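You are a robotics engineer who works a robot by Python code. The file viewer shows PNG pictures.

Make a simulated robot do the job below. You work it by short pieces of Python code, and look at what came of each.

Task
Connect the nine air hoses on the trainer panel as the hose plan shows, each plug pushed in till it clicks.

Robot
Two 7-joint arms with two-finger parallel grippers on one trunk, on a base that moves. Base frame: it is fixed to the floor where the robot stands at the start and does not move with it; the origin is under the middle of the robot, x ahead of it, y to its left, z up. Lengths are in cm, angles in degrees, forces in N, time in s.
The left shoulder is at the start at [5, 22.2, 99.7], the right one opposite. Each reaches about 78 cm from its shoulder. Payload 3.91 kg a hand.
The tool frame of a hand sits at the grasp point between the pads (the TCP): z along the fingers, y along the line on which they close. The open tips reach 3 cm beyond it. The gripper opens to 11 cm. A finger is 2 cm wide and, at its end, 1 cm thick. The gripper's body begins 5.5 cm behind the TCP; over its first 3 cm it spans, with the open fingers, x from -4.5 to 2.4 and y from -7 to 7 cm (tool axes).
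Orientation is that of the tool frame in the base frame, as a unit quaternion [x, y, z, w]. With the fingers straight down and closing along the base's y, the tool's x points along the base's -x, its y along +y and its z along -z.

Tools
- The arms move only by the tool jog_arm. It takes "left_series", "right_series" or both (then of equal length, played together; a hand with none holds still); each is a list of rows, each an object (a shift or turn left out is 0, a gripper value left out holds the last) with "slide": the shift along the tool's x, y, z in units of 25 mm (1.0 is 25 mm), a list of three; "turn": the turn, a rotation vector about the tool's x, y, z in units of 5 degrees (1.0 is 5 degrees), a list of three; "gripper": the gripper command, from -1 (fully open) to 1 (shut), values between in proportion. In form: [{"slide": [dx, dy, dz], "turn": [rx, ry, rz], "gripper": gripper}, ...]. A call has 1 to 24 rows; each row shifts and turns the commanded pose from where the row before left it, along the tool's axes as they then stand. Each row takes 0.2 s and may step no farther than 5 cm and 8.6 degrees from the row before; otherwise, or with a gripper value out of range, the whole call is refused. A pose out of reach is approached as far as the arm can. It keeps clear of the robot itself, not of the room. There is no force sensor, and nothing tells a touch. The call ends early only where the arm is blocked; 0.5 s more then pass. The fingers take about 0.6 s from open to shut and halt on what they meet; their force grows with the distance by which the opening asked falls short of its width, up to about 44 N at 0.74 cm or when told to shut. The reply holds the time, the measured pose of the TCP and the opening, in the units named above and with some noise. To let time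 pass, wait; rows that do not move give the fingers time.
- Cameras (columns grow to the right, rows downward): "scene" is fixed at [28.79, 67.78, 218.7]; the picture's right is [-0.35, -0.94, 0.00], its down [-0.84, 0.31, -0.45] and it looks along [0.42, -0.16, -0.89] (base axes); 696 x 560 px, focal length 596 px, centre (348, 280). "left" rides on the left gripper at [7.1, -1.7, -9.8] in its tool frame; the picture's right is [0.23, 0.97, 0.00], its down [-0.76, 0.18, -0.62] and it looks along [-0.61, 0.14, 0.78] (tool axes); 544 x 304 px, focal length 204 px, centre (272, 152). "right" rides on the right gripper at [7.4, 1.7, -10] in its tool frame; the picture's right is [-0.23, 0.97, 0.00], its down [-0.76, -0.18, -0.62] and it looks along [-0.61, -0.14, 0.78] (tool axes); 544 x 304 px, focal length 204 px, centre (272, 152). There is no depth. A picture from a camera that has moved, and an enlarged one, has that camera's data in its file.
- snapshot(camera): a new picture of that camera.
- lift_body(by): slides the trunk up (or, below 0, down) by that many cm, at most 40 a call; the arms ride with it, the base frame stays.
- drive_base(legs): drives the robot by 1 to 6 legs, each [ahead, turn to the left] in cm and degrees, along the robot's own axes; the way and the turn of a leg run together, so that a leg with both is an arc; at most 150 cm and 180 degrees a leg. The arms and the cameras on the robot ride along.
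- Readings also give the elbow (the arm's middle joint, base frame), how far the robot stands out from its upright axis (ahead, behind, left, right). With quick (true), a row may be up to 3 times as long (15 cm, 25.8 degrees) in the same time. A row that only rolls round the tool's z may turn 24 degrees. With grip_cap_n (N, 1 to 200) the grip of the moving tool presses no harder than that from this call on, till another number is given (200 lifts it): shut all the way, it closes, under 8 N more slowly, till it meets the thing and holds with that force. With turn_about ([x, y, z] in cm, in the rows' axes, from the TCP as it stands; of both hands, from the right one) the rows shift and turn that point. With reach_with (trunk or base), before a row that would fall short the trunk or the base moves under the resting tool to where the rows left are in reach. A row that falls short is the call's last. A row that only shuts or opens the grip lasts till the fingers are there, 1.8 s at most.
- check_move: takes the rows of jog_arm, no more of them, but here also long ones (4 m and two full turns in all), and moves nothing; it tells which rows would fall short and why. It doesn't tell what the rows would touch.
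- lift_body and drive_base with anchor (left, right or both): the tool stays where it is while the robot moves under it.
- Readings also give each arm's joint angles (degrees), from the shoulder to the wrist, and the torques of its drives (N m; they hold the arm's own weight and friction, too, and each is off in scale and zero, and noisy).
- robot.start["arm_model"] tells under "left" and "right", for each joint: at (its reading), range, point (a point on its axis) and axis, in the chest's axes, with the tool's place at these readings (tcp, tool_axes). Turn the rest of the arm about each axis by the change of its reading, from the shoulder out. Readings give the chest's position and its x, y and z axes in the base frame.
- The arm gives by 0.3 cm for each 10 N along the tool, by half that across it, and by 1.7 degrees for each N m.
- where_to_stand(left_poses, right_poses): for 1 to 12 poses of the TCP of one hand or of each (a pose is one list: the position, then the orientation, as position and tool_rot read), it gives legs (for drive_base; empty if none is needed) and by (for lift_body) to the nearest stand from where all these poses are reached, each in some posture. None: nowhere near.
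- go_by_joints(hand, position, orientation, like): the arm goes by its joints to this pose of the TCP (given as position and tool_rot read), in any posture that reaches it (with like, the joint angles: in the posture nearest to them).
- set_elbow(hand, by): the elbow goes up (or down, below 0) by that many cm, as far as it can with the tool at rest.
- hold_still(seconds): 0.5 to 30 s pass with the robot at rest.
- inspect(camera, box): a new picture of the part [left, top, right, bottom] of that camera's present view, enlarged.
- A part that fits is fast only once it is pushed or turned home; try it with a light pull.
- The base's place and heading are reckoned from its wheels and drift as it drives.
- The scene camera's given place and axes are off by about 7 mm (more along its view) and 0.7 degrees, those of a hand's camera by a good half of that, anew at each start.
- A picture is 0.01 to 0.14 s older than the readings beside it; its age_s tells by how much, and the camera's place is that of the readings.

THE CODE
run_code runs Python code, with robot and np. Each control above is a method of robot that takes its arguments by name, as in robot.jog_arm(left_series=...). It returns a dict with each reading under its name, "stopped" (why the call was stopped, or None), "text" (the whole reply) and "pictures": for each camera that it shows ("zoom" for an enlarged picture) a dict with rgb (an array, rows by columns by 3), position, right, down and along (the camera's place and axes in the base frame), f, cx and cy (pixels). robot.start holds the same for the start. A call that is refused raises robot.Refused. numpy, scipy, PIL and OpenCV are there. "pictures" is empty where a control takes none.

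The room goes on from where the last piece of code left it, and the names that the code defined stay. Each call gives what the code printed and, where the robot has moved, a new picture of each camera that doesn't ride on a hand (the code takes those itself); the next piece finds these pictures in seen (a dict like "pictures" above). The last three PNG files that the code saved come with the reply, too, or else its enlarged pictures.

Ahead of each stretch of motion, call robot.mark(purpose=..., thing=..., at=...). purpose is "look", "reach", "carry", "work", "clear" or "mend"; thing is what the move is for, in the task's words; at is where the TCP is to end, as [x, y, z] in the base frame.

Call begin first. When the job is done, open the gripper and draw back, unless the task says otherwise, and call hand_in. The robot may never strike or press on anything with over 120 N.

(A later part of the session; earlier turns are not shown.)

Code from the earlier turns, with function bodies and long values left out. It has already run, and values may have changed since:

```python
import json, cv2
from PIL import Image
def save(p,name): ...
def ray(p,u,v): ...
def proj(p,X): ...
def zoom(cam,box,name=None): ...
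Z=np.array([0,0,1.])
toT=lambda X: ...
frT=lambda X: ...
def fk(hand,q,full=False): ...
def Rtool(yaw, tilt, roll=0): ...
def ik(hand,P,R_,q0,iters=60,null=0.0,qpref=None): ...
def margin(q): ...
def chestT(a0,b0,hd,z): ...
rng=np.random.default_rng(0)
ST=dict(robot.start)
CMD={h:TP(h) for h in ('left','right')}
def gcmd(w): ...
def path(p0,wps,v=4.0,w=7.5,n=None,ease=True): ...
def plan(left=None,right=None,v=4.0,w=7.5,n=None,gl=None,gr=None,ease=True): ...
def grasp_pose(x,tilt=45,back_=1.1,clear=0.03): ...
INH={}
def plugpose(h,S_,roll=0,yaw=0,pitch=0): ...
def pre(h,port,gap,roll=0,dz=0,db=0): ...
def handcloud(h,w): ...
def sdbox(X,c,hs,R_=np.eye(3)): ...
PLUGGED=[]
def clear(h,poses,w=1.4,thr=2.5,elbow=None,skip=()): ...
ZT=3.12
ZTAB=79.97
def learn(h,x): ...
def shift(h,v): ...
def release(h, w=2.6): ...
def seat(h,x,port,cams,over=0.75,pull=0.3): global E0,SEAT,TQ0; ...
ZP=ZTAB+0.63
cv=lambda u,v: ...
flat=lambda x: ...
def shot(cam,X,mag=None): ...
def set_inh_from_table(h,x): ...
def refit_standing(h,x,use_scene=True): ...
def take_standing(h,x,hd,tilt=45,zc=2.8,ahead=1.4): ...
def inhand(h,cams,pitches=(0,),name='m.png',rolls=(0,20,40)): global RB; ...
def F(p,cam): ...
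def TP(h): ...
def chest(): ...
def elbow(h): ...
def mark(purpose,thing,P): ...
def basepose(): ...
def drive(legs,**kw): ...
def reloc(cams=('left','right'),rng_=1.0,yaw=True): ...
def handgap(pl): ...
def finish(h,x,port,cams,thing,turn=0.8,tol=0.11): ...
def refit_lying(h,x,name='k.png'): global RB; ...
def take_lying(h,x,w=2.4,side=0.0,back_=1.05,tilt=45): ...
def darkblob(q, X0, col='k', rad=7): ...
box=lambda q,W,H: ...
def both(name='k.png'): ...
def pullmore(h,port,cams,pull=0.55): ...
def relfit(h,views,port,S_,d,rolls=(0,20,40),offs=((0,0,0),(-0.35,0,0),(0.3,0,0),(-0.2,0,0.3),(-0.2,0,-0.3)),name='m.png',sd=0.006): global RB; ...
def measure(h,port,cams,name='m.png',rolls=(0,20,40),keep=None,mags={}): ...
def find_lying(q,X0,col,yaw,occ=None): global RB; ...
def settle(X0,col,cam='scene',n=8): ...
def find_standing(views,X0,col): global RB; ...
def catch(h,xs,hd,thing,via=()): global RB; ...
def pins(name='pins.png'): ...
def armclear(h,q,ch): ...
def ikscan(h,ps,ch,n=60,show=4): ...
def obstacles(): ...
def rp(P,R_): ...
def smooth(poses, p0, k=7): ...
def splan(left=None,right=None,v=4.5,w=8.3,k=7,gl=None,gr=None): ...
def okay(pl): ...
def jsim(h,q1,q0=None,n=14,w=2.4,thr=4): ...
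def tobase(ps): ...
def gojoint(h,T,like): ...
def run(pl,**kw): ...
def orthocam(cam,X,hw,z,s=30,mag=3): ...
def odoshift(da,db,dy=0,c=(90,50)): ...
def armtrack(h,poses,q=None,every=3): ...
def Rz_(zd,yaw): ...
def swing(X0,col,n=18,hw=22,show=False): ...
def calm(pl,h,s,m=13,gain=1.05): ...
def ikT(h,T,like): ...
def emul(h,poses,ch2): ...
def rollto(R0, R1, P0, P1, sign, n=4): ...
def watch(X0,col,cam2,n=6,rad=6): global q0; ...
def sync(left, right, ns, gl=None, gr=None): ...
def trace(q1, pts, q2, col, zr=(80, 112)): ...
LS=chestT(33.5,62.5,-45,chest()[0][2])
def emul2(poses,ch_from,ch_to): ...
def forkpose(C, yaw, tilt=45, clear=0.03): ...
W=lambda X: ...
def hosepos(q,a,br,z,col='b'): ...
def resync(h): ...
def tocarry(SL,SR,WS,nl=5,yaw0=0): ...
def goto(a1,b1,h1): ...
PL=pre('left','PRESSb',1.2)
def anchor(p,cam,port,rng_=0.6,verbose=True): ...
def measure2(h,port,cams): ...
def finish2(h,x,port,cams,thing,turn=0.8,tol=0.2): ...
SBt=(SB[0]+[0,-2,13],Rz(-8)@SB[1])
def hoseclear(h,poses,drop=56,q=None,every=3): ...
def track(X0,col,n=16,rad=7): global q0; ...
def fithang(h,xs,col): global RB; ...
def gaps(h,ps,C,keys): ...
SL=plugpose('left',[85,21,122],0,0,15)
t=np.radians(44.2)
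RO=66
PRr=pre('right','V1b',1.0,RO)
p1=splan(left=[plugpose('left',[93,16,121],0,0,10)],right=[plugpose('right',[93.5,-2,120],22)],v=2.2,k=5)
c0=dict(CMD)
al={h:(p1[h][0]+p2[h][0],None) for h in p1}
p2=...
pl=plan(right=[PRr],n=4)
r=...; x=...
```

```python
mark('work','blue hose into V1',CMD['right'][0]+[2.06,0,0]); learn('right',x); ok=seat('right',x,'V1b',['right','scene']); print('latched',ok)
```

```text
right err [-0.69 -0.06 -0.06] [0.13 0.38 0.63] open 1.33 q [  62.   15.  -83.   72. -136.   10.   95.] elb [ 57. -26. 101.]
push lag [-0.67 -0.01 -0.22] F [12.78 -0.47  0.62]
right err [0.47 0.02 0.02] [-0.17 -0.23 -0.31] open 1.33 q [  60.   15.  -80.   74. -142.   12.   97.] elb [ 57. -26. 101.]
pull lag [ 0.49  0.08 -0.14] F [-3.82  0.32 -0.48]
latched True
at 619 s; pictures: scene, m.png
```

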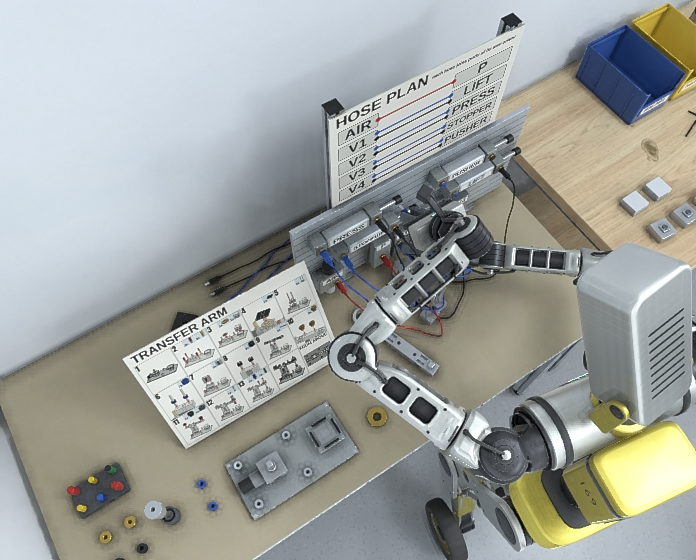

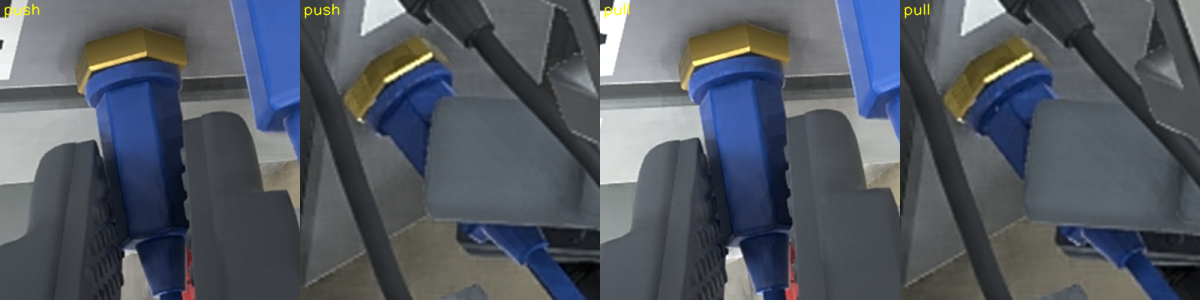

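```python
PLUGGED.append('V1b'); RB=np.eye(3); RV=(np.array([85,-24,108.]),Rtool(10,45,10))
mark('clear','blue hose in V1',RV[0]); release('right',2.2)
w1=shift('right',[-0.6,-2.2,2.2]); w2=(CMD['right'][0]+[-1.5,-6,7],Rtool(0,45,55)); w3=(CMD['right'][0]+[-5,-16,13],Rtool(5,45,35))
pl=plan(right=[w1,w2,w3,RV],v=2.8,w=6); ok=okay(pl); print(len(pl['right'][0]),ok); clear('right',pl['right'][0],2.2,2.5); handgap(pl)
if ok: r=run(pl); pins(); both()
PL=pre('left','LIFTb',1.2); pl=plan(left=[plugpose('left',[92.5,2,113]),plugpose('left',[93.5,-5.5,104]),PL],v=2.6); print(okay(pl)); clear('left',pl['left'][0]+[pre('left','LIFTb',-1.29)],1.4,3); handgap(pl); armtrack('left',pl['left'][0],every=4)
```

```text
right err [ 0.06 -0.02 -0.01] [-0.02  0.13 -0.02] open 2.24 q [  61.   15.  -81.   73. -140.   11.   97.] elb [ 57. -26. 101.]
15 True
right clear: {'finger-block': (2.01, 0), 'finger-panel': (2.0, 0), 'finger-ports': (1.25, 0), 'finger-plugV2b': (0.82, 1), 'finger-plugV1b': (-0.01, 0)}
hand gap [19.1, 18.2, 17.1, 16.3, 17.0, 17.4, 17.7, 18.3, 19.4, 21.0, 22.7, 24.4, 26.2, 28.1, 29.1]
right err [ 0.06 -0.04 -0.01] [ 0.12 -0.03  0.08] open 2.24 q [105.  60. -97. 103. -93.  50.  31.] elb [ 43. -42. 119.]
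Traceback (most recent call last):
  File "code244", line 5, in <module>
    if ok: r=run(pl); pins(); both()
                      ~~~~^^
  File "code121", line 7, in pins
    P0=F(p2,'scene')
  File "code84", line 4, in F
    q=fix(p,cam)
  File "code54", line 4, in fix
    Rc=np.stack([p['right'],p['down'],p['along']],1).astype(float)
                            ~^^^^^^^^
KeyError: 'down'
at 624 s; pictures: scene, 1796_zoom.png
```

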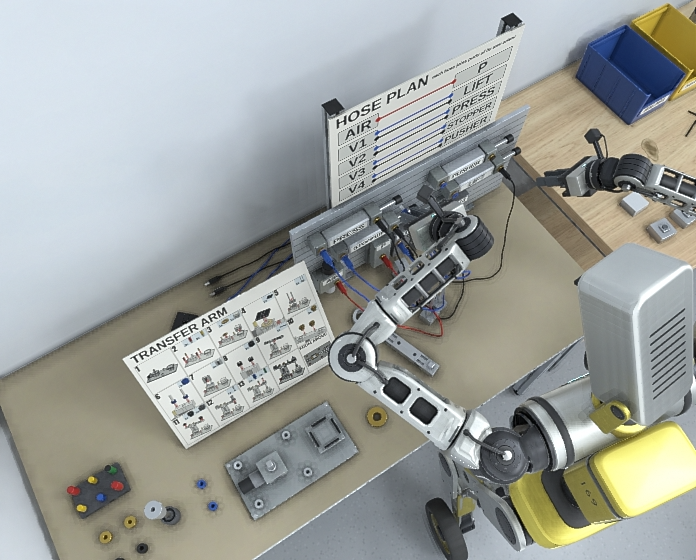

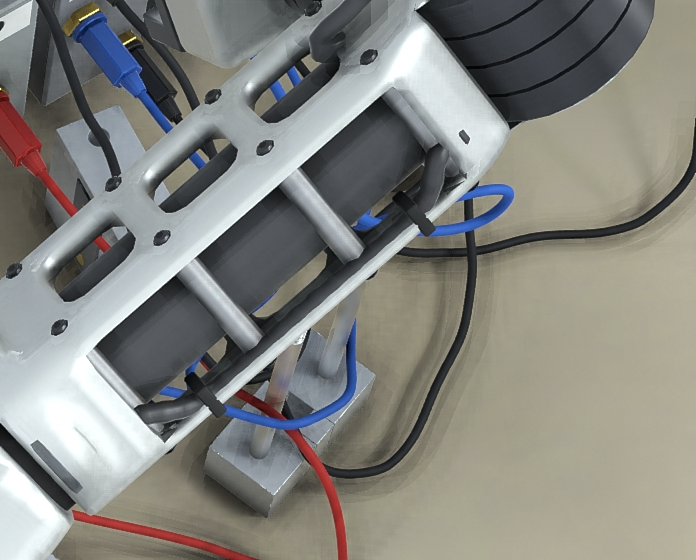

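```python
def pins(name='pins.png'):
    im=zoom('scene',[385,240,501,333])['rgb'].copy()
    for uv in ((98,137),(151,229),(405,116),(373,227),(299,312),(209,468),(266,513)): cv2.circle(im,uv,5,(0,255,0),1,cv2.LINE_AA)
    Image.fromarray(im[:,:560]).save(name)
PL=pre('left','LIFTb',1.2); pl=plan(left=[plugpose('left',[92.5,2,113]),plugpose('left',[93.5,-5.5,104]),PL],v=2.6); ok=okay(pl); print(ok); clear('left',pl['left'][0]+[pre('left','LIFTb',-1.29)],1.4,3); handgap(pl); armtrack('left',pl['left'][0],every=4); both()
```

```text
True
left clear: {'finger-ports': (0.45, 13), 'finger-panel': (1.46, 13)}
hand gap [27.9, 25.5, 23.1, 20.7, 18.4, 16.2, 14.5, 12.9, 11.3, 9.8, 9.0, 9.1, 8.7]
   0 [ 100.   35.  -71.  107.   56. -102. -108.] 0.0 (22.5, 'plugPRESSb', array([ 71.,  39., 120.]))
   4 [  99.   18.  -75.   93.   54. -101. -104.] 0.0 (19.4, 'plugPRESSb', array([ 73.,  31., 120.]))
   8 [  93.    7.  -79.   83.   47.  -96. -100.] 0.0 (18.3, 'plugPRESSk', array([ 73.,  25., 117.]))
   12 [  84.   -0.  -81.   72.   38.  -89. -100.] 0.0 (13.8, 'pin1', array([ 72.,  21., 112.]))
at 624 s; pictures: scene, k.png
```

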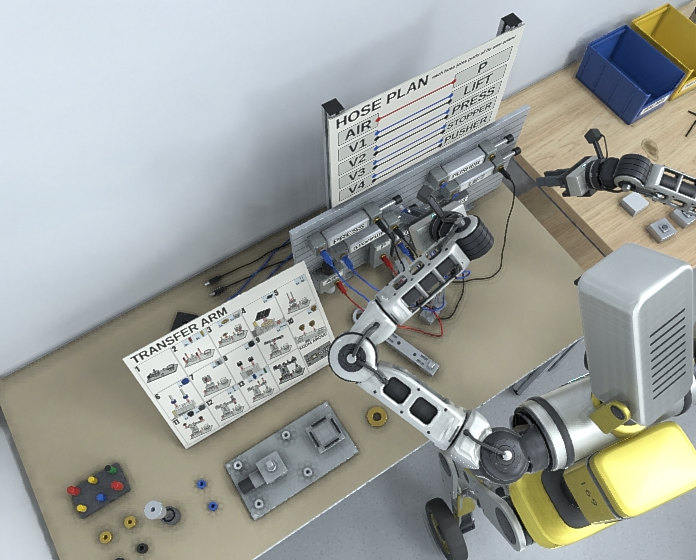

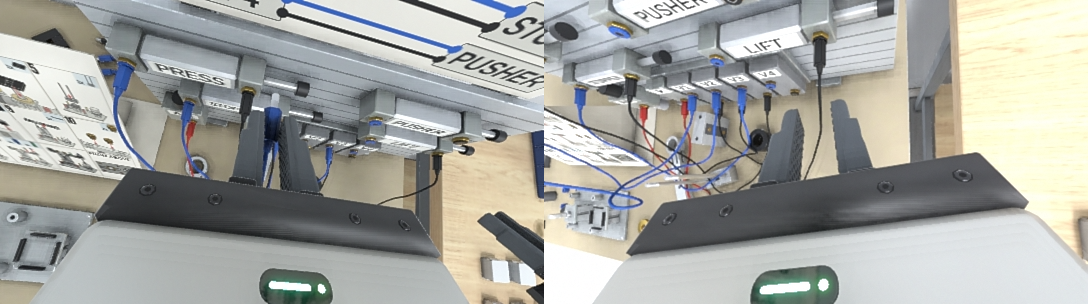

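```python
zoom('right',[0,100,220,223],'r.png')
```

```text
at 624 s; pictures: r.png
```

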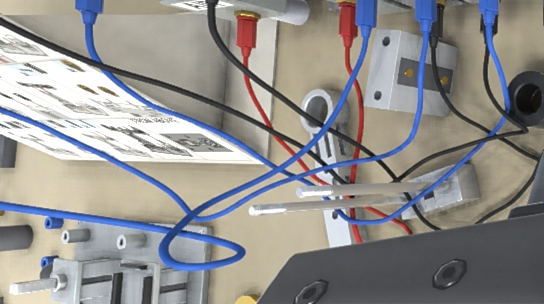

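```python
mark('carry','blue air hose',PL[0]); r=run(pl); x,views=measure2('left','LIFTb',['left','right','scene']); both(); zoom('scene',[385,150,559,337],'a.png')
```

```text
left err [-0.01 -0.07  0.04] [ 0.04 -0.49  0.1 ] open 1.33 q [ 87.  -0. -86.  72.  42. -87. -98.] elb [ 72.  20. 114.]
  left ring 69 0.385 shift [0.07 0.15 0.02]
  right ring 68 0.388 shift [ 0.18 -0.07  0.05]
  scene ring 43 0.387 shift [0.01 0.   0.  ]
best [94.97 -6.77 99.31 -0.01  0.88  1.71] d [ 1.   -0.    0.02] scores [np.float64(26.3), np.float64(23.3)]
tip-port [-1.03 -0.02 -0.08] in tool [ 0.88 -0.04  4.24] [0.72 0.   0.69]
best [95.02 -6.8  99.2   0.31  0.44  0.28] d [1.   0.01 0.01] scores [np.float64(31.6), np.float64(31.2), np.float64(31.1)]
tip-port [-0.98 -0.04 -0.2 ] in tool [ 0.84 -0.02  4.35] [ 0.72 -0.    0.7 ]
at 627 s; pictures: scene, m.png, k.png, a.png
```

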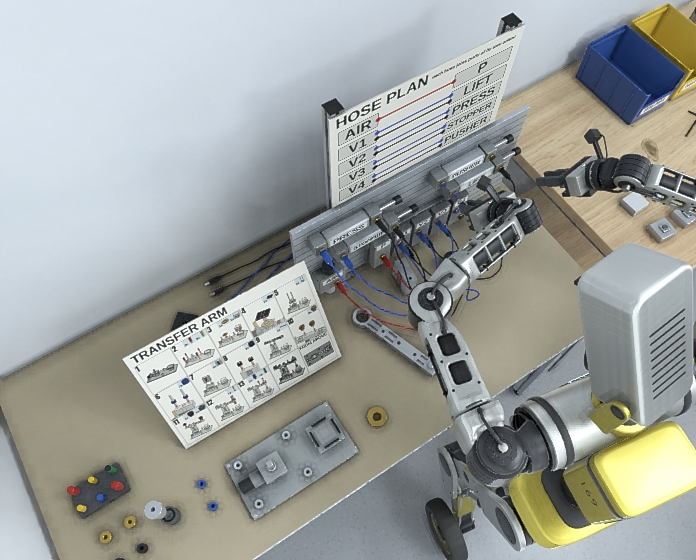

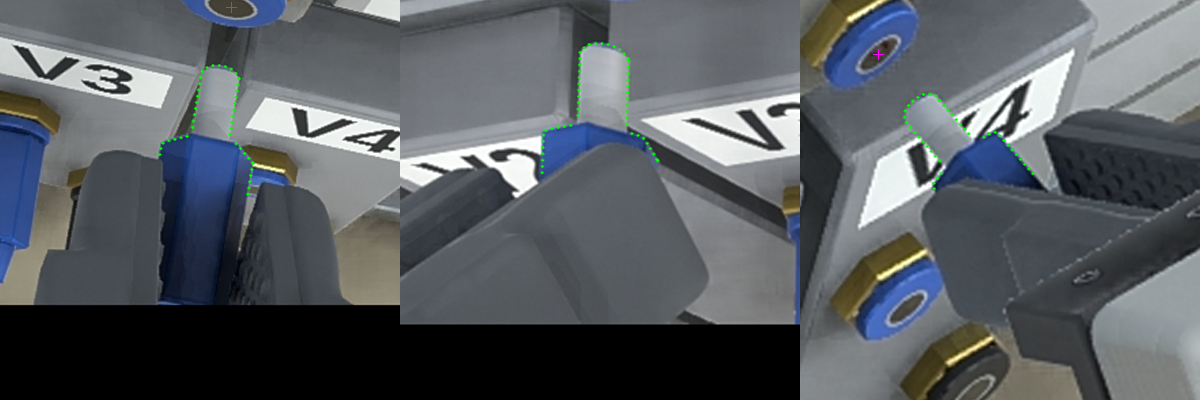

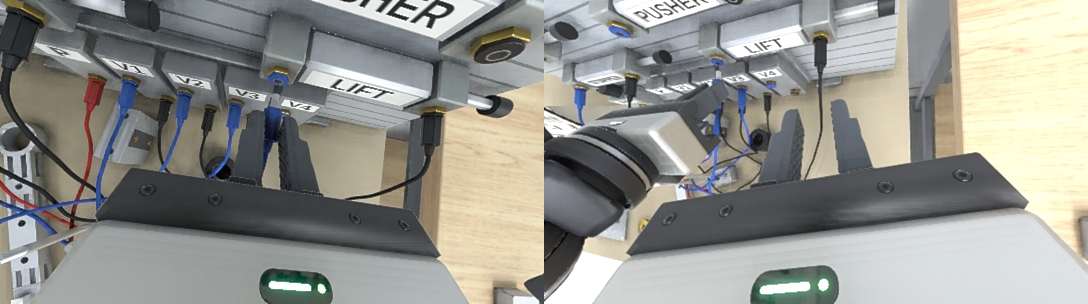

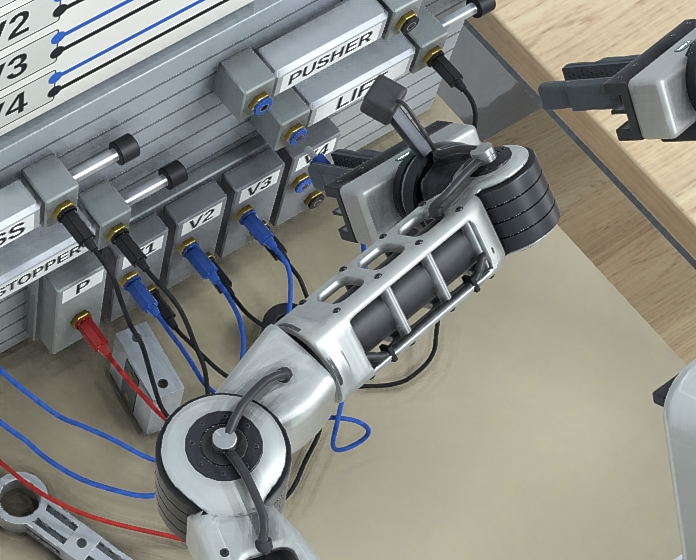

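```python
x,ok=finish2('left',x,'LIFTb',['left','right','scene'],'blue hose into LIFT')
```

```text
left err [ 0.08  0.04 -0.01] [ 0.04 -0.49  0.1 ] open 1.33 q [ 88.  -0. -86.  71.  42. -86. -99.] elb [ 72.  20. 114.]
  left ring 42 0.383 shift [0.02 0.03 0.01]
  right ring 51 0.387 shift [ 0.18 -0.07  0.05]
  scene ring 28 0.379 shift [ 0.01 -0.    0.01]
best [95.76 -6.71 99.39 -0.18  0.38 -0.9 ] d [ 1.   -0.    0.01] scores [np.float64(33.0), np.float64(28.3)]
tip-port [-0.24  0.04 -0.01] in tool [0.88 0.04 4.33] [0.72 0.   0.7 ]
best [95.76 -6.71 99.39 -0.17  0.35 -0.79] d [ 1.   -0.    0.01] scores [np.float64(33.0), np.float64(32.8), np.float64(32.7)]
tip-port [-0.24  0.04 -0.01] in tool [0.88 0.04 4.33] [0.72 0.   0.7 ]
left err [-0.63 -0.12  0.02] [0.38 0.35 0.34] open 1.33 q [  88.   -2.  -85.   65.   43.  -84. -102.] elb [ 72.  19. 114.]
push lag [-0.7  -0.16  0.03] F [13.51 -4.7   0.48]
left err [ 0.57 -0.08 -0.06] [ 0.08 -0.86  0.25] open 1.33 q [  87.   -1.  -85.   67.   42.  -84. -101.] elb [ 72.  19. 114.]
pull lag [ 0.49 -0.12 -0.05] F [-8.27  1.91  0.58]
latched True
at 630 s; pictures: scene, m0.png, m.png
```

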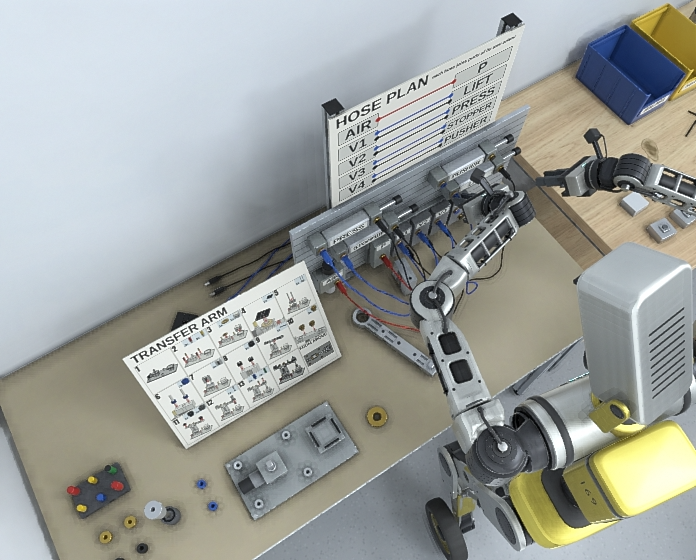

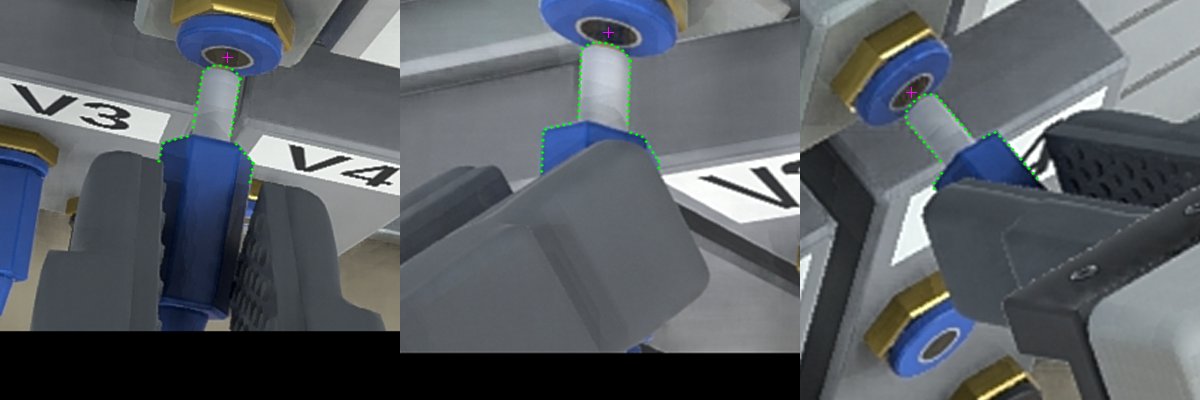

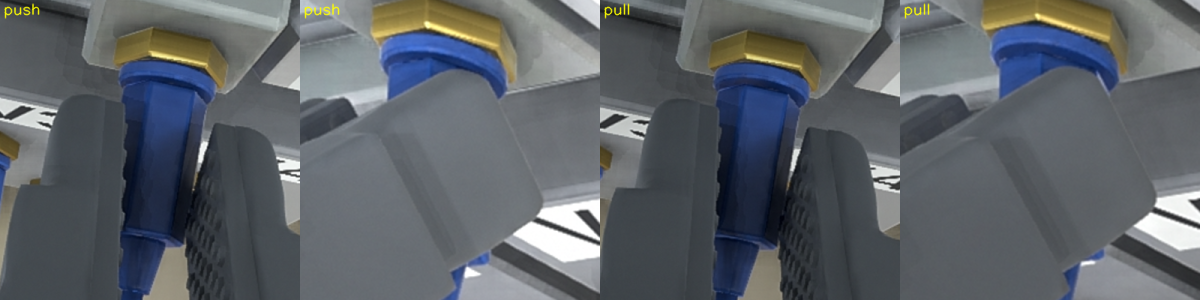

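```python
PLUGGED.append('LIFTb'); RB=np.eye(3)
_obs3=obstacles
def obstacles():
    O=_obs3(); O['foot']=lambda X:sdbox(X,[110,23,81],[6.5,2.2,1.5]); return O
XB=np.array([111.4,52.3,80.6,110,0,0.]); XK=np.array([115.6,53.3,80.6,90,0,0.])
res=[]
for hd in (-60,-75,-90):
  for b0 in (42,50,58,66):
    for tl in (25,33):
        ch=chestT(37,b0,hd,123.5); out=[]
        for X in (XB,XK):
            G=grasp_pose(X,tl,1.05); Pc=ch[1].T@(G[0]-ch[0]); Rc_=ch[1].T@G[1]; bs=(-9,None)
            for i in range(14):
                q,e=ik('left',Pc,Rc_,np.array([rng.uniform(60,160),rng.uniform(20,85),rng.uniform(-145,-60),50,rng.uniform(60,160),-50,rng.uniform(-30,60)]),iters=40)
                if e<0.05:
                    c=armclear('left',q,ch); sc=min(c[0],margin(q)/3)
                    if sc>bs[0]: bs=(sc,np.round(q).tolist(),c[0],c[1])
            out.append(bs)
        res.append((min(o[0] for o in out),hd,b0,tl,out))
res.sort(key=lambda t:-t[0])
for t in res[:10]: print(t)
```

```text
(-9, -60, 42, 25, [(-9, None), (-9, None)])
(-9, -60, 42, 33, [(-9, None), (-9, None)])
(-9, -60, 50, 25, [(-9, None), (-9, None)])
(-9, -60, 50, 33, [(-9, None), (-9, None)])
(-9, -60, 58, 25, [(-9, None), (-9, None)])
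(-9, -60, 58, 33, [(-9, None), (-9, None)])
(-9, -60, 66, 25, [(-9, None), (-9, None)])
(-9, -60, 66, 33, [(-9, None), (-9, None)])
(-9, -75, 42, 25, [(-9, None), (-9, None)])
(-9, -75, 42, 33, [(-9, None), (-9, None)])
at 630 s; pictures: none, as the robot has not moved
```

```python
O=obstacles(); C=handcloud('left',1.4); old=INH['left']
for tl in (5,10,14,18,22):
    G=grasp_pose(XB,tl,1.25); s_=G[1].T@(XB[:3]-G[0]); t=np.radians(tl); INH['left']=(s_,np.array([np.cos(t),0,np.sin(t)]))
    print(tl,np.round(s_,2),[(p_,gaps('left',pre('left',p_,-1.29,0),C,['plan','panel','ports'])) for p_ in ('PUSHb','PUSHk')],gaps('left',pre('left','PUSHk',-1.29,25),C,['plan','panel']))
INH['left']=old
pts=fk('left',np.array([90,45,-90,30,90,-60,0.]),True)[2]; print(np.round(pts,1),[round(np.linalg.norm(pts[i]-pts[j]),2) for i,j in ((1,3),(3,5),(1,5),(5,6))],ST['trunk travel left (down, up)'],chest()[0])
pts=fk('left',np.array([90,45,-90,2,90,-60,0.]),True)[2]; print(np.linalg.norm(pts[1]-pts[5]))
```

```text
5 [ 1.29 -0.    2.71] [('PUSHb', {'plan': -1.8, 'panel': 1.3, 'ports': 0.2}), ('PUSHk', {'plan': -1.8, 'panel': 1.3, 'ports': 0.2})] {'plan': -1.3, 'panel': 1.3}
10 [1.31 0.   2.91] [('PUSHb', {'plan': -0.5, 'panel': 1.3, 'ports': 0.2}), ('PUSHk', {'plan': -0.5, 'panel': 1.3, 'ports': 0.2})] {'plan': -0.3, 'panel': 1.3}
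14 [ 1.3  -0.    3.06] [('PUSHb', {'plan': 0.6, 'panel': 1.3, 'ports': 0.3}), ('PUSHk', {'plan': 0.6, 'panel': 1.3, 'ports': 0.3})] {'plan': 0.8, 'panel': 1.3}
18 [1.28 0.   3.21] [('PUSHb', {'plan': 1.8, 'panel': 1.3, 'ports': 0.3}), ('PUSHk', {'plan': 1.8, 'panel': 1.3, 'ports': 0.3})] {'plan': 1.9, 'panel': 1.3}
22 [1.25 0.   3.36] [('PUSHb', {'plan': 2.9, 'panel': 1.3, 'ports': 0.3}), ('PUSHk', {'plan': 2.9, 'panel': 1.3, 'ports': 0.3})] {'plan': 3.1, 'panel': 1.3}
[[ 5.  15.8  0. ]
 [ 5.  22.2  0. ]
 [11.3 28.5  0. ]
 [27.5 41.9  0. ]
 [35.8 46.2  0. ]
 [54.8 51.2  0. ]
 [57.4 52.  -4.8]] [np.float64(29.83), np.float64(28.88), np.float64(57.61), np.float64(5.5)] [-39.1, 9.2] [ 34.71   7.63 114.92]
58.632985217456145
at 630 s; pictures: none, as the robot has not moved
```

```python
S1,S2,S3=29.83,28.88,19.3
def wristof(G):
    ch=chest(); q,e=ik('left',np.array([50,30,-10.]),Rtool(0,10),np.array([90,45,-90,60,90,-60,0.])); P,R_,pts,ax=fk('left',q,True); return G[0]+G[1]@(R_.T@(pts[5]-P))
print(wristof((np.zeros(3),np.eye(3))))
WOFF=wristof((np.zeros(3),np.eye(3)))
def bestclear(G,S):
    W=G[0]+G[1]@WOFF; v=W-S; D=np.linalg.norm(v)
    if D>58.5: return -9,D
    u=v/D; l=(S1**2-S2**2+D**2)/(2*D); h=np.sqrt(S1**2-l**2); n=Z-u*(u@Z); n/=np.linalg.norm(n); E=S+u*l+n*h
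    return float(O['sheet'](np.linspace(W,E,40)).min()-4.4),D
def gpose(X,tl,ro,dy=0,back_=1.25,clear_=0.04):
    yaw=X[3]+dy; d=np.array([np.cos(np.radians(X[3])),np.sin(np.radians(X[3])),0]); C_=X[:3]-d*back_
    C_[2]=ZTAB+clear_+0.95*np.sin(np.radians(tl))+1.5*abs(np.sin(np.radians(ro))); R_=Rtool(yaw,tl,ro)
    C_[:2]+= R_[:2,2]*0+ (R_[:2,2]-d[:2]*(R_[:2,2]@d[:2]))*(ZP-C_[2])/abs(R_[2,2]); return C_-R_[:,2]*ZT,R_
for nm,X in (('BB1',XB),('KB',XK)):
    for sa in (59.5,60.5,62):
        row=[]
        for tl,ro,dy in ((0,0,0),(15,0,0),(15,0,-10),(15,-6,-10),(15,6,-10),(15,10,-10)):
            G=gpose(X,tl,ro,dy); W=G[0]+G[1]@WOFF; row.append((round(W[0],1),max((round(bestclear(G,np.array([sa,W[1],z]))[0],1),z) for z in (112,116,120,124))))
        print(nm,sa,row)
```

```text
[  0.02   0.01 -19.  ]
BB1 59.5 [(np.float64(111.8), (0.5, 120)), (np.float64(113.8), (-0.3, 116)), (np.float64(112.8), (-0.1, 120)), (np.float64(110.7), (0.1, 120)), (np.float64(115.0), (-1.1, 116)), (np.float64(116.5), (-2.8, 112))]
BB1 60.5 [(np.float64(111.8), (1.1, 120)), (np.float64(113.8), (0.5, 120)), (np.float64(112.8), (0.7, 120)), (np.float64(110.7), (0.6, 124)), (np.float64(115.0), (0.1, 116)), (np.float64(116.5), (-1.2, 116))]
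BB1 62 [(np.float64(111.8), (2.0, 124)), (np.float64(113.8), (1.7, 120)), (np.float64(112.8), (1.7, 124)), (np.float64(110.7), (1.4, 124)), (np.float64(115.0), (1.5, 120)), (np.float64(116.5), (0.8, 116))]
KB 59.5 [(np.float64(115.6), (-1.3, 116)), (np.float64(115.6), (-1.7, 112)), (np.float64(114.6), (-0.8, 116)), (np.float64(112.4), (0.1, 120)), (np.float64(116.8), (-3.3, 112)), (np.float64(118.3), (-9, 124))]
KB 60.5 [(np.float64(115.6), (0.1, 116)), (np.float64(115.6), (-0.3, 116)), (np.float64(114.6), (0.2, 116)), (np.float64(112.4), (0.8, 120)), (np.float64(116.8), (-1.4, 112)), (np.float64(118.3), (-9, 124))]
KB 62 [(np.float64(115.6), (1.7, 120)), (np.float64(115.6), (1.3, 116)), (np.float64(114.6), (1.6, 120)), (np.float64(112.4), (1.7, 124)), (np.float64(116.8), (0.7, 116)), (np.float64(118.3), (-0.9, 112))]
at 630 s; pictures: none, as the robot has not moved
```

```python
zoom('scene',[400,320,696,558],'a.png'); zoom('scene',[400,180,560,330],'b.png'); save(robot.start['pictures']['left'],'l.png'); print(robot.start['text'][:3000])
```

```text
clock: 0.0
left_position: [36.09, 18.1, 116.72]
left_tool_rot: [0.0, 1.0, 0.0, 0.0]
left_opening: 11.02
left_joint angles: [150.3, 32.3, -107.8, 79.0, 137.3, -115.2, 49.5]
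left_joint torques: [7.93, -2.0, 3.59, -3.44, -0.02, 0.01, -0.04]
left_elbow: [18.42, 36.43, 122.34]
right_position: [32.23, -11.25, 122.47]
right_tool_rot: [0.0, 1.0, 0.0, 0.001]
right_opening: 10.99
right_joint angles: [164.4, 15.7, -122.7, 67.3, -23.9, 115.2, -134.7]
right_joint torques: [6.73, 0.64, 1.3, -2.75, 0.02, 0.04, -0.02]
right_elbow: [13.9, -28.53, 127.32]
trunk travel left (down, up): [-23.9, 24.3]
robot x, y, heading: [-0.22, -0.17, -0.0]
stands out: [40.9, 29.3, 43.6, 36.1]
chest position: [0.03, 0.02, 99.73]
chest axes: [[1.0, 0.0, 0.0], [0.0, 1.0, 0.0], [0.0, 0.0, 1.0]]
at 630 s; pictures: a.png, b.png, l.png
```

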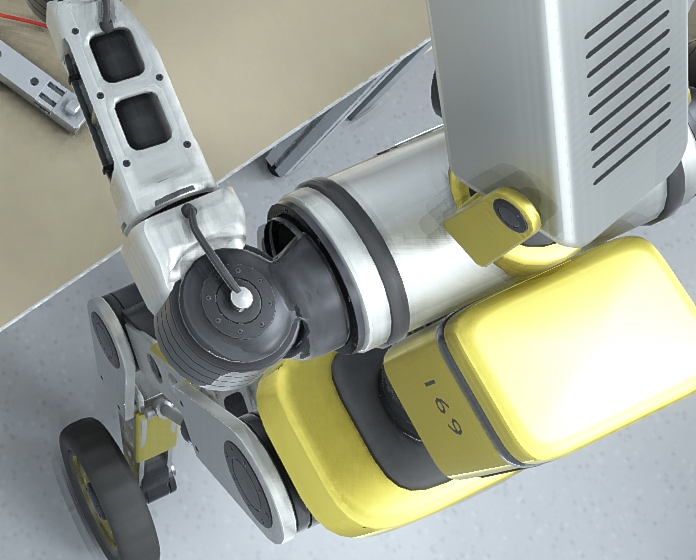

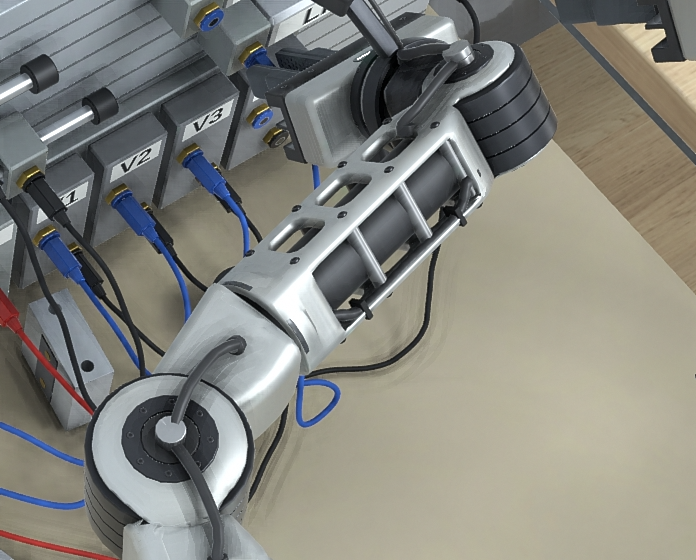

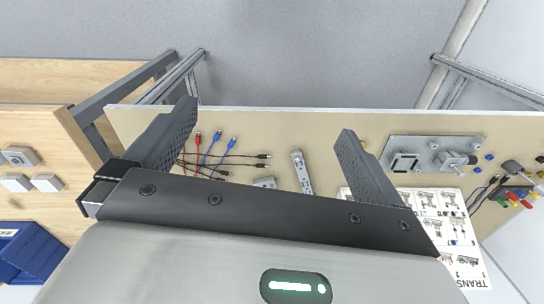

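```python
qa=F(zoom('scene',[400,320,696,558]),'scene'); ch=chest()
def ony(q,uv,y):
    o,d=ray(q,*uv); o=ch[1].T@(toT(o)-[ch[0][0],ch[0][1],0]); d=ch[1].T@toT(d); t=(y-o[1])/d[1]; return np.round(o+t*d,1)
for nm,uv,ys in (('hip',(247,480),(15,16.5,18)),('knee',(105,338),(15,16.5,18)),('wheel',(88,490),(22,24,26)),('pelvis top rear left',(330,505),(10,12,14)),('pelvis top front left',(275,385),(10,12,14)),('waist',(400,400),(4,6,8)),
                 ('pack top FL',(455,325),(6,8,10)),('pack top FR',(640,240),(-6,-8,-10)),('pack bottom FL',(383,372),(8,10)),('pack bottom RL',(445,480),(8,10))):
    print(nm,[ony(qa,uv,y).tolist() for y in ys])
S0=F(robot.start['pictures']['scene'],'scene'); save(cv2.resize(S0['rgb'][420:560,560:696],(816,840),interpolation=cv2.INTER_CUBIC) if False else {'rgb':cv2.resize(S0['rgb'][420:560,560:696],(680,700),interpolation=cv2.INTER_CUBIC)},'s.png')
```

```text
hip [[-6.3, 15.0, 71.2], [-6.2, 16.5, 77.0], [-6.0, 18.0, 82.8]]
knee [[14.2, 15.0, 38.8], [13.6, 16.5, 45.8], [12.9, 18.0, 52.9]]
wheel [[-0.6, 22.0, 21.1], [-0.7, 24.0, 33.8], [-0.9, 26.0, 46.5]]
pelvis top rear left [[-11.1, 10.0, 75.8], [-10.7, 12.0, 82.5], [-10.4, 14.0, 89.1]]
pelvis top front left [[0.3, 10.0, 77.8], [0.2, 12.0, 84.3], [0.0, 14.0, 90.9]]
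waist [[-5.3, 4.0, 89.6], [-5.2, 6.0, 94.9], [-5.1, 8.0, 100.1]]
pack top FL [[-1.8, 6.0, 112.4], [-1.9, 8.0, 117.0], [-1.9, 10.0, 121.5]]
pack top FR [[-1.9, -6.0, 120.2], [-1.9, -8.0, 116.9], [-1.8, -10.0, 113.5]]
pack bottom FL [[-2.7, 8.0, 99.8], [-2.7, 10.0, 105.1]]
pack bottom RL [[-11.6, 8.0, 100.3], [-11.2, 10.0, 105.6]]
at 630 s; pictures: s.png
```

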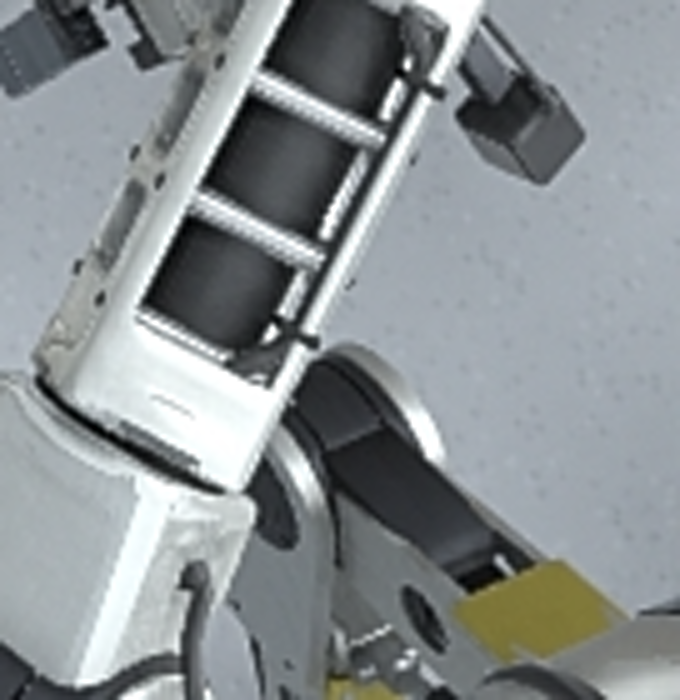

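```python
BS=chestT(37.6,50.5,-90,116)
def ikC(h,T,ch,like,pref=False):
    q,e=ik(h,ch[1].T@(T[0]-ch[0]),ch[1].T@T[1],np.array(like,float),iters=100); return q,e
def family(h,T,ch,like,n=60):
    out=[]
    for i in range(n):
        q,e=ikC(h,T,ch,np.array(like)+rng.normal(0,1,7)*[35,8,35,5,35,10,35])
        if e<0.05 and np.sign(q[5])==np.sign(like[5]): out.append((q,)+armclear(h,q,ch))
    return out
GB=gpose(XB,15,-3,-8); GK=gpose(XK,15,-7,0)
for G_ in (GB,GK):
    o=family('left',G_,BS,[0,99,-90,35,0,50,110]); o.sort(key=lambda t:-t[1])
    for t in o[:3]: print(np.round(t[0]),t[1:])
    clear('left',[G_],2.4,5)
for dz in (6,14,22,30):
    T=(GB[0]+[0,0,dz],GB[1]); o=family('left',T,BS,[0,110,-70,45,-20,60,110]); o.sort(key=lambda t:-t[3][2]); print(dz,[(np.round(t[0]).tolist(),t[1],t[3].tolist()) for t in o[:1]])
```

```text
[ -9. 101. -84.  54. -16.  49. 114.] (0.3, 'sheet', array([ 89.,  45., 120.]))
[  0. 101. -90.  54. -21.  50. 117.] (0.3, 'sheet', array([ 89.,  46., 120.]))
[  1. 101. -90.  54. -21.  50. 117.] (0.3, 'sheet', array([ 89.,  46., 120.]))
left clear: {'finger-table': (0.0, 0), 'body-wall': (4.9, 0)}
[  9.  99. -98.  48. -23.  45. 105.] (0.1, 'sheet', array([ 90.,  46., 118.]))
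[-18.  99. -81.  48. -10.  44.  99.] (0.1, 'sheet', array([ 90.,  44., 118.]))
[-20.  99. -79.  48.  -8.  44.  99.] (0.1, 'sheet', array([ 90.,  44., 118.]))
left clear: {'finger-table': (-0.04, 0), 'finger-wall': (4.48, 0), 'body-wall': (2.56, 0), 'wrist-wall': (4.92, 0)}
6 [([-28.0, 111.0, -81.0, 60.0, 6.0, 51.0, 102.0], 3.4, [88.0, 41.0, 124.0])]
14 [([5.0, 120.0, -90.0, 63.0, -24.0, 60.0, 115.0], 6.5, [87.0, 47.0, 129.0])]
22 [([-1.0, 128.0, -90.0, 60.0, -15.0, 69.0, 108.0], 6.5, [85.0, 45.0, 133.0])]
30 [([1.0, 132.0, -89.0, 52.0, -17.0, 81.0, 106.0], 6.5, [83.0, 46.0, 135.0])]
at 630 s; pictures: none, as the robot has not moved
```

```python
def jpath(h,q0,q1,ch,n=13,w=2.4,thr=8):
    ps=[]
    for t in np.linspace(0,1,n):
        q=q0+(q1-q0)*t; P,R_=fk(h,q)[:2]; ps.append((ch[1]@P+ch[0],ch[1]@R_)); c=armclear(h,q,ch)
        A_,B_=ch[1]@fk(h,q0)[0]+ch[0],ch[1]@fk(h,q1)[0]+ch[0]; u=(B_-A_)/np.linalg.norm(B_-A_); v=ps[-1][0]-A_; dev=np.linalg.norm(v-u*np.clip(v@u,0,np.linalg.norm(B_-A_)))
        print('  ',np.round(ps[-1][0]),'dev',round(dev),np.round(ps[-1][1][:,2],1),c)
    clear(h,ps,w,thr); return ps
T0c=(np.array([42,26,4.]),Rtool(20,45)); q0_,e=ik('left',*T0c,np.array([110,45,-70,110,70,-100,-100.])); print(np.round(q0_),e)
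P1=(GB[0]+[-2,0,36],GB[1]); q1_,e=ikC('left',P1,BS,[0,135,-90,46,-15,90,105]); print(np.round(q1_),e)
ps=jpath('left',q0_,q1_,BS)
```

```text
[ 109.   59.  -71.  126.   73. -108. -102.] 3.857327652458538e-06
[  0. 138. -90.  51. -16.  88. 103.] 0.00031598800352592956
   [ 64.   9. 120.] dev 0 [ 0.2 -0.7 -0.7] (12.4, 'plugPRESSb', array([ 84.,  30., 122.]))
   [ 67.   3. 116.] dev 8 [ 0.2 -0.7 -0.7] (8.7, 'plugPRESSb', array([ 86.,  32., 119.]))
   [ 73.  -1. 112.] dev 16 [ 0.2 -0.7 -0.7] (6.5, 'plugPRESSb', array([ 88.,  34., 117.]))
   [ 80.  -3. 107.] dev 24 [ 0.2 -0.8 -0.6] (6.5, 'plugPRESSb', array([ 89.,  38., 115.]))
   [ 88.  -2. 103.] dev 30 [ 0.3 -0.8 -0.5] (5.2, 'plugPRESSb', array([ 89.,  41., 115.]))
   [96.  1. 99.] dev 34 [ 0.3 -0.8 -0.5] (-0.5, 'plugPRESSk', array([ 90.,  44., 116.]))
   [102.   7.  96.] dev 36 [ 0.3 -0.8 -0.5] (-2.8, 'plugPRESSb', array([ 90.,  47., 118.]))
   [107.  13.  95.] dev 36 [ 0.3 -0.8 -0.5] (-5.7, 'panel', array([ 89.,  50., 120.]))
   [111.  21.  95.] dev 33 [ 0.2 -0.7 -0.6] (-3.6, 'panel', array([ 88.,  51., 124.]))
   [113.  30.  98.] dev 28 [ 0.2 -0.6 -0.8] (2.5, 'panel', array([ 87.,  51., 127.]))
   [114.  38. 102.] dev 21 [ 0.1 -0.3 -0.9] (6.8, 'wall', array([ 85.,  50., 131.]))
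   [113.  46. 110.] dev 11 [ 0.1 -0.  -1. ] (6.8, 'wall', array([ 83.,  48., 134.]))
   [110.  50. 119.] dev 0 [-0.   0.3 -1. ] (8.5, 'wall', array([ 81.,  45., 137.]))
left clear: {'finger-panel': (-2.0, 6), 'finger-ports': (0.89, 6), 'finger-plugLIFTb': (3.23, 5), 'body-pin2': (5.99, 4), 'body-ports': (-0.41, 6), 'body-plugSTOPk': (-0.52, 6), 'cam-panel': (-1.92, 5), 'cam-ports': (1.14, 5), 'cam-plugSTOPk': (1.73, 5), 'cam-plugPRESSk': (1.83, 5), 'wrist-plugPRESSk': (0.04, 5), 'finger-plan': (-2.7, 7), 'finger-plugSTOPk': (1.85, 6), 'finger-plugV3b': (5.24, 5), 'finger-plugV2b': (5.16, 5), 'finger-plugV1b': (4.86, 6), 'body-panel': (-2.0, 6), 'body-plan': (-2.7, 7), 'body-plugPRESSk': (3.18, 6), 'body-plugV1b': (4.97, 6), 'cam-plan': (-2.68, 6), 'wrist-panel': (-1.98, 7), 'wrist-ports': (-0.18, 6), 'wrist-plan': (-2.5, 7), 'wrist-plugSTOPk': (2.73, 5), 'body-plugP': (5.85, 6), 'body-plugSTOPb': (3.26, 7), 'cam-plugSTOPb': (6.16, 6), 'wrist-plugSTOPb': (1.63, 6), 'wrist-plugPRESSb': (0.85, 7), 'wrist-sheet': (1.88, 7), 'body-sheet': (6.05, 9), 'body-wall': (3.67, 10), 'body-plugPRESSb': (7.8, 8), 'cam-wall': (6.3, 9), 'finger-wall': (5.89, 10), 'wrist-wall': (6.36, 10)}
at 630 s; pictures: none, as the robot has not moved
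```

```python
ch=chest()
for T1c,like in (((np.array([34,36,5.]),Rtool(60,35)),[10,120,20,122,100,-93,-70.]),):
    q1_,e=ik('left',*T1c,np.array(like)); print(np.round(q1_),e)
    T0c=(np.array([43,18,3.]),Rtool(15,45)); q0_,e=ik('left',*T0c,np.array([105,40,-70,110,70,-100,-100.])); print(np.round(q0_),e)
    ps=jpath('left',q0_,q1_,chestT(34.5,7.6,-90,115),n=9)
def track(h,poses,q,ch,every=2):
    for i,(P,R_) in enumerate(poses):
        q,e=ik(h,ch[1].T@(P-ch[0]),ch[1].T@R_,q,null=0.1)
        if i%every==0 or i==len(poses)-1: print('  ',i,np.round(P),np.round(q),round(e,2),armclear(h,q,ch))
    return q
T1=(BS[0]+BS[1]@T1c[0],BS[1]@T1c[1])
ws=[(np.array([90,38,122.]),Rz_([.45,0,-.9],25)),(np.array([105,48,118.]),Rz_([.2,.15,-.95],75)),(GB[0]+[-1,0,27],GB[1]),(GB[0]+[0,0,8],GB[1])]
ps=path(T1,ws,4,7.5); q_=track('left',ps,q1_,BS); clear('left',ps,2.4,6)
```

```text
[  3. 130.  26. 123. 104. -95. -80.] 3.577008832356271e-06
[ 107.   44.  -72.  124.   71. -110.  -94.] 8.071635601941644e-07
   [ 53. -35. 118.] dev 0 [ 0.2 -0.7 -0.7] (20.1, 'panel', array([ 76., -19., 122.]))
   [ 58. -35. 115.] dev 4 [ 0.1 -0.6 -0.8] (14.2, 'ports', array([ 80., -16., 117.]))
   [ 64. -34. 113.] dev 7 [ 0.1 -0.5 -0.9] (10.4, 'panel', array([ 83., -11., 114.]))
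   [ 69. -31. 111.] dev 9 [ 0.1 -0.4 -0.9] (8.1, 'ports', array([ 85.,  -5., 113.]))
   [ 74. -29. 112.] dev 9 [ 0.1 -0.4 -0.9] (7.7, 'ports', array([ 86.,  -0., 115.]))
   [ 77. -26. 113.] dev 9 [ 0.2 -0.4 -0.9] (9.9, 'panel', array([ 86.,   4., 119.]))
   [ 77. -25. 116.] dev 8 [ 0.3 -0.3 -0.9] (13.2, 'plan', array([ 85.,   6., 124.]))
   [ 75. -25. 119.] dev 5 [ 0.4 -0.3 -0.9] (15.7, 'plan', array([ 82.,   5., 130.]))
   [ 71. -26. 120.] dev 0 [ 0.5 -0.3 -0.8] (19.3, 'plan', array([ 79.,   2., 135.]))
left clear: {}
   0 [ 75.  18. 121.] [  6. 128.  24. 124. 104. -97. -78.] 0.0 (21.9, 'plate', array([ 83.,  46., 135.]))
   2 [ 79.  24. 121.] [  24.  119.   13.  127.  102. -109.  -71.] 0.0 (21.9, 'plate', array([ 86.,  50., 130.]))
   4 [ 83.  29. 122.] [  49.  120.   -8.  127.  102. -115.  -69.] 0.0 (19.4, 'sheet', array([ 86.,  55., 127.]))
   6 [ 88.  35. 122.] [  63.  129.  -24.  124.  101. -115.  -70.] 0.0 (19.7, 'sheet', array([ 83.,  61., 126.]))
   8 [ 92.  39. 121.] [  69.  135.  -34.  118.   97. -115.  -70.] 0.0 (18.5, 'plan', array([ 82.,  64., 125.]))
   10 [ 96.  42. 120.] [  71.  136.  -42.  109.   93. -115.  -67.] 0.0 (15.2, 'plan', array([ 81.,  64., 124.]))
   12 [101.  45. 119.] [  71.  136.  -47.   97.   89. -113.  -64.] 0.0 (13.6, 'plan', array([ 82.,  64., 124.]))
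   14 [105.  48. 118.] [  70.  133.  -52.   84.   86. -113.  -61.] 0.0 (14.2, 'plan', array([ 83.,  63., 124.]))
   16 [108.  49. 114.] [  68.  128.  -59.   73.   85. -111.  -54.] 0.0 (11.8, 'wall', array([ 84.,  61., 123.]))
   18 [111.  50. 109.] [  68.  123.  -66.   61.   85. -108.  -49.] 0.0 (7.4, 'wall', array([ 86.,  59., 122.]))
   20 [111.  50. 101.] [ 71. 122. -83.  64.  90. -94. -46.] 0.0 (7.0, 'wall', array([ 86.,  59., 121.]))
   22 [112.  50.  93.] [ 69. 118. -99.  62.  99. -79. -45.] 0.0 (4.9, 'sheet', array([ 87.,  57., 120.]))
   23 [112.  50.  91.] [  67.  116. -103.   61.  103.  -75.  -45.] 0.0 (3.9, 'sheet', array([ 87.,  56., 120.]))
left clear: {'body-wall': (4.9, 23)}
at 630 s; pictures: none, as the robot has not moved
```

```python
RB=np.eye(3); ch=chest(); T0=(ch[0]+ch[1]@np.array([44,20,3.]),ch[1]@Rtool(15,48)); RT=emul2([SBt],LS,chest())[0]; print(T0[0],RT[0])
mark('clear','blue hose in LIFT',T0[0]); release('left',2.4)
wl=[shift('left',[-2.5,0,4]),(np.array([84,2,113.]),Rtool(2,46)),T0]
wr=rollto(CMD['right'][1],RT[1],CMD['right'][0],RT[0]+[-2,-6,0],-1,n=5)
pl=plan(left=wl,right=wr,v=3.0,w=8.4,gr=gcmd(4.0)); ok=okay(pl); print(len(pl['left'][0]),ok); handgap(pl); clear('left',pl['left'][0],2.4,3); clear('right',pl['right'][0],4,4)
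if ok: r=run(pl); zoom('scene',[330,150,562,337],'a.png'); qA=F(zoom('scene',[400,320,696,558]),'scene'); chA=chest(); save(qA,'b.png')
```

```text
[ 81.59  19.42 117.86] [ 77.83  -1.16 108.11]
left err [ 0.01 -0.19  0.07] [-0.18 -0.11  0.13] open 2.44 q [  87.   -1.  -85.   67.   42.  -84. -101.] elb [ 72.  19. 114.]
26 True
hand gap [8.3, 7.6, 7.1, 6.4, 6.9, 7.6, 6.9, 6.3, 5.8, 5.6, 5.6, 5.8, 5.9, 7.1, 8.7, 10.5, 11.8, 12.6, 13.5, 14.6, 15.3, 15.9, 16.6, 17.5, 18.6, 19.2]
left clear: {'finger-panel': (2.17, 0), 'finger-ports': (1.32, 0), 'finger-plugLIFTb': (0.51, 0)}
right clear: {}
left err [ 0.09 -0.08  0.01] [ 0.03  0.06 -0.05] open 2.44 q [ 111.   49.  -78.  125.   69. -104.  -97.] elb [ 68.  45. 123.]
right err [0.1  0.03 0.11] [-0.03 -0.14 -0.19] open 4.01 q [ 116.   50. -104.  126. -101.   48. -140.] elb [ 47. -40. 123.]
at 637 s; pictures: scene, a.png, b.png
```

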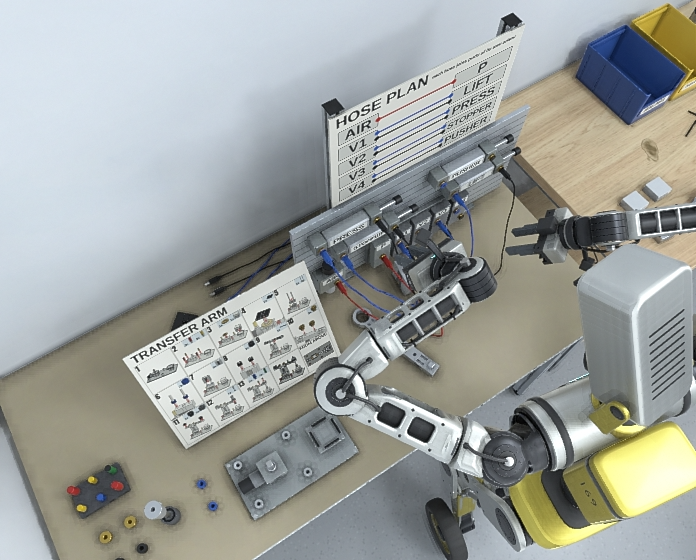

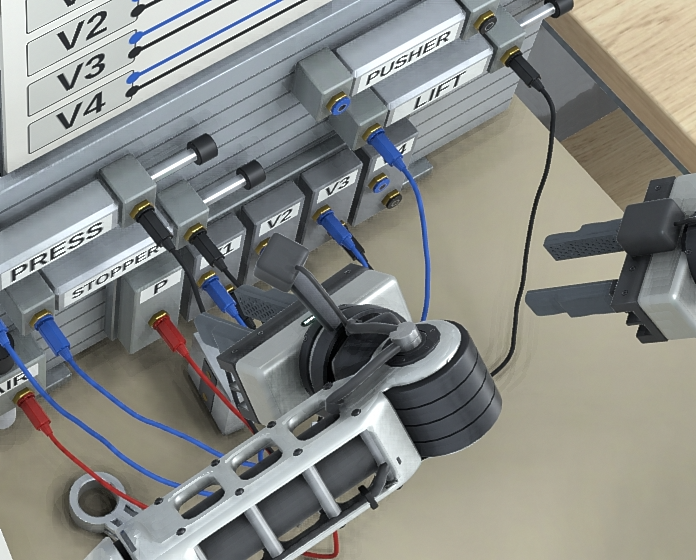

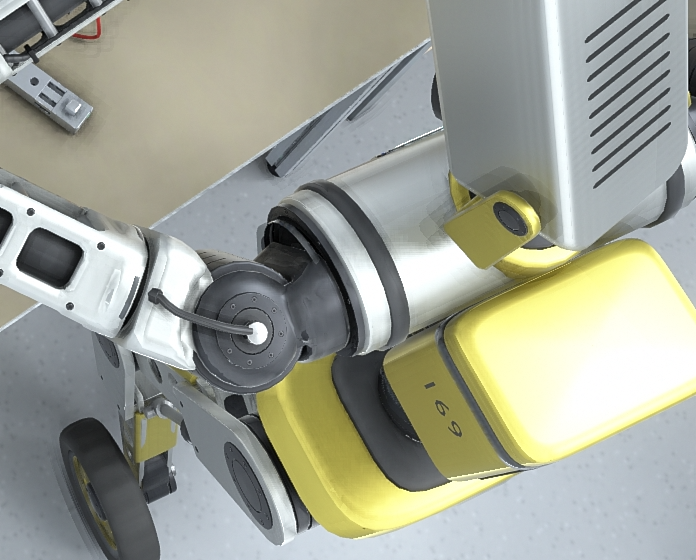

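```python
mark('reach','blue air hose behind the panel',GB[0]); b0,Rb=basepose(); hd=np.degrees(np.arctan2(Rb[1,0],Rb[0,0]))
r=drive([[0,round(float(-94.5-hd),1)]]); qB=F(zoom('scene',[440,370,614,510]),'scene'); chB=chest(); print(chB[0])
im=qB['rgb'].copy()
for X in ([[55.3,b_,ZTAB] for b_ in np.arange(-10,40,2.)]): cv2.circle(im,tuple(np.int32(proj(qB,frT(X)))),2,(255,0,0),-1)
for x_ in np.arange(-14,6,2.):
    cv2.circle(im,tuple(np.int32(proj(qB,frT(np.r_[chB[0][:2],0]+chB[1]@[x_,16.5,ZTAB])))),2,(0,255,0),-1)
Image.fromarray(im).save('a.png'); pins(); both()
```

```text
base [34.51  7.66] -94.7 out [47.6, 29.3, 49.6, 50.1]
[ 34.55   7.61 114.72]
at 641 s; pictures: scene, a.png, pins.png, k.png
```

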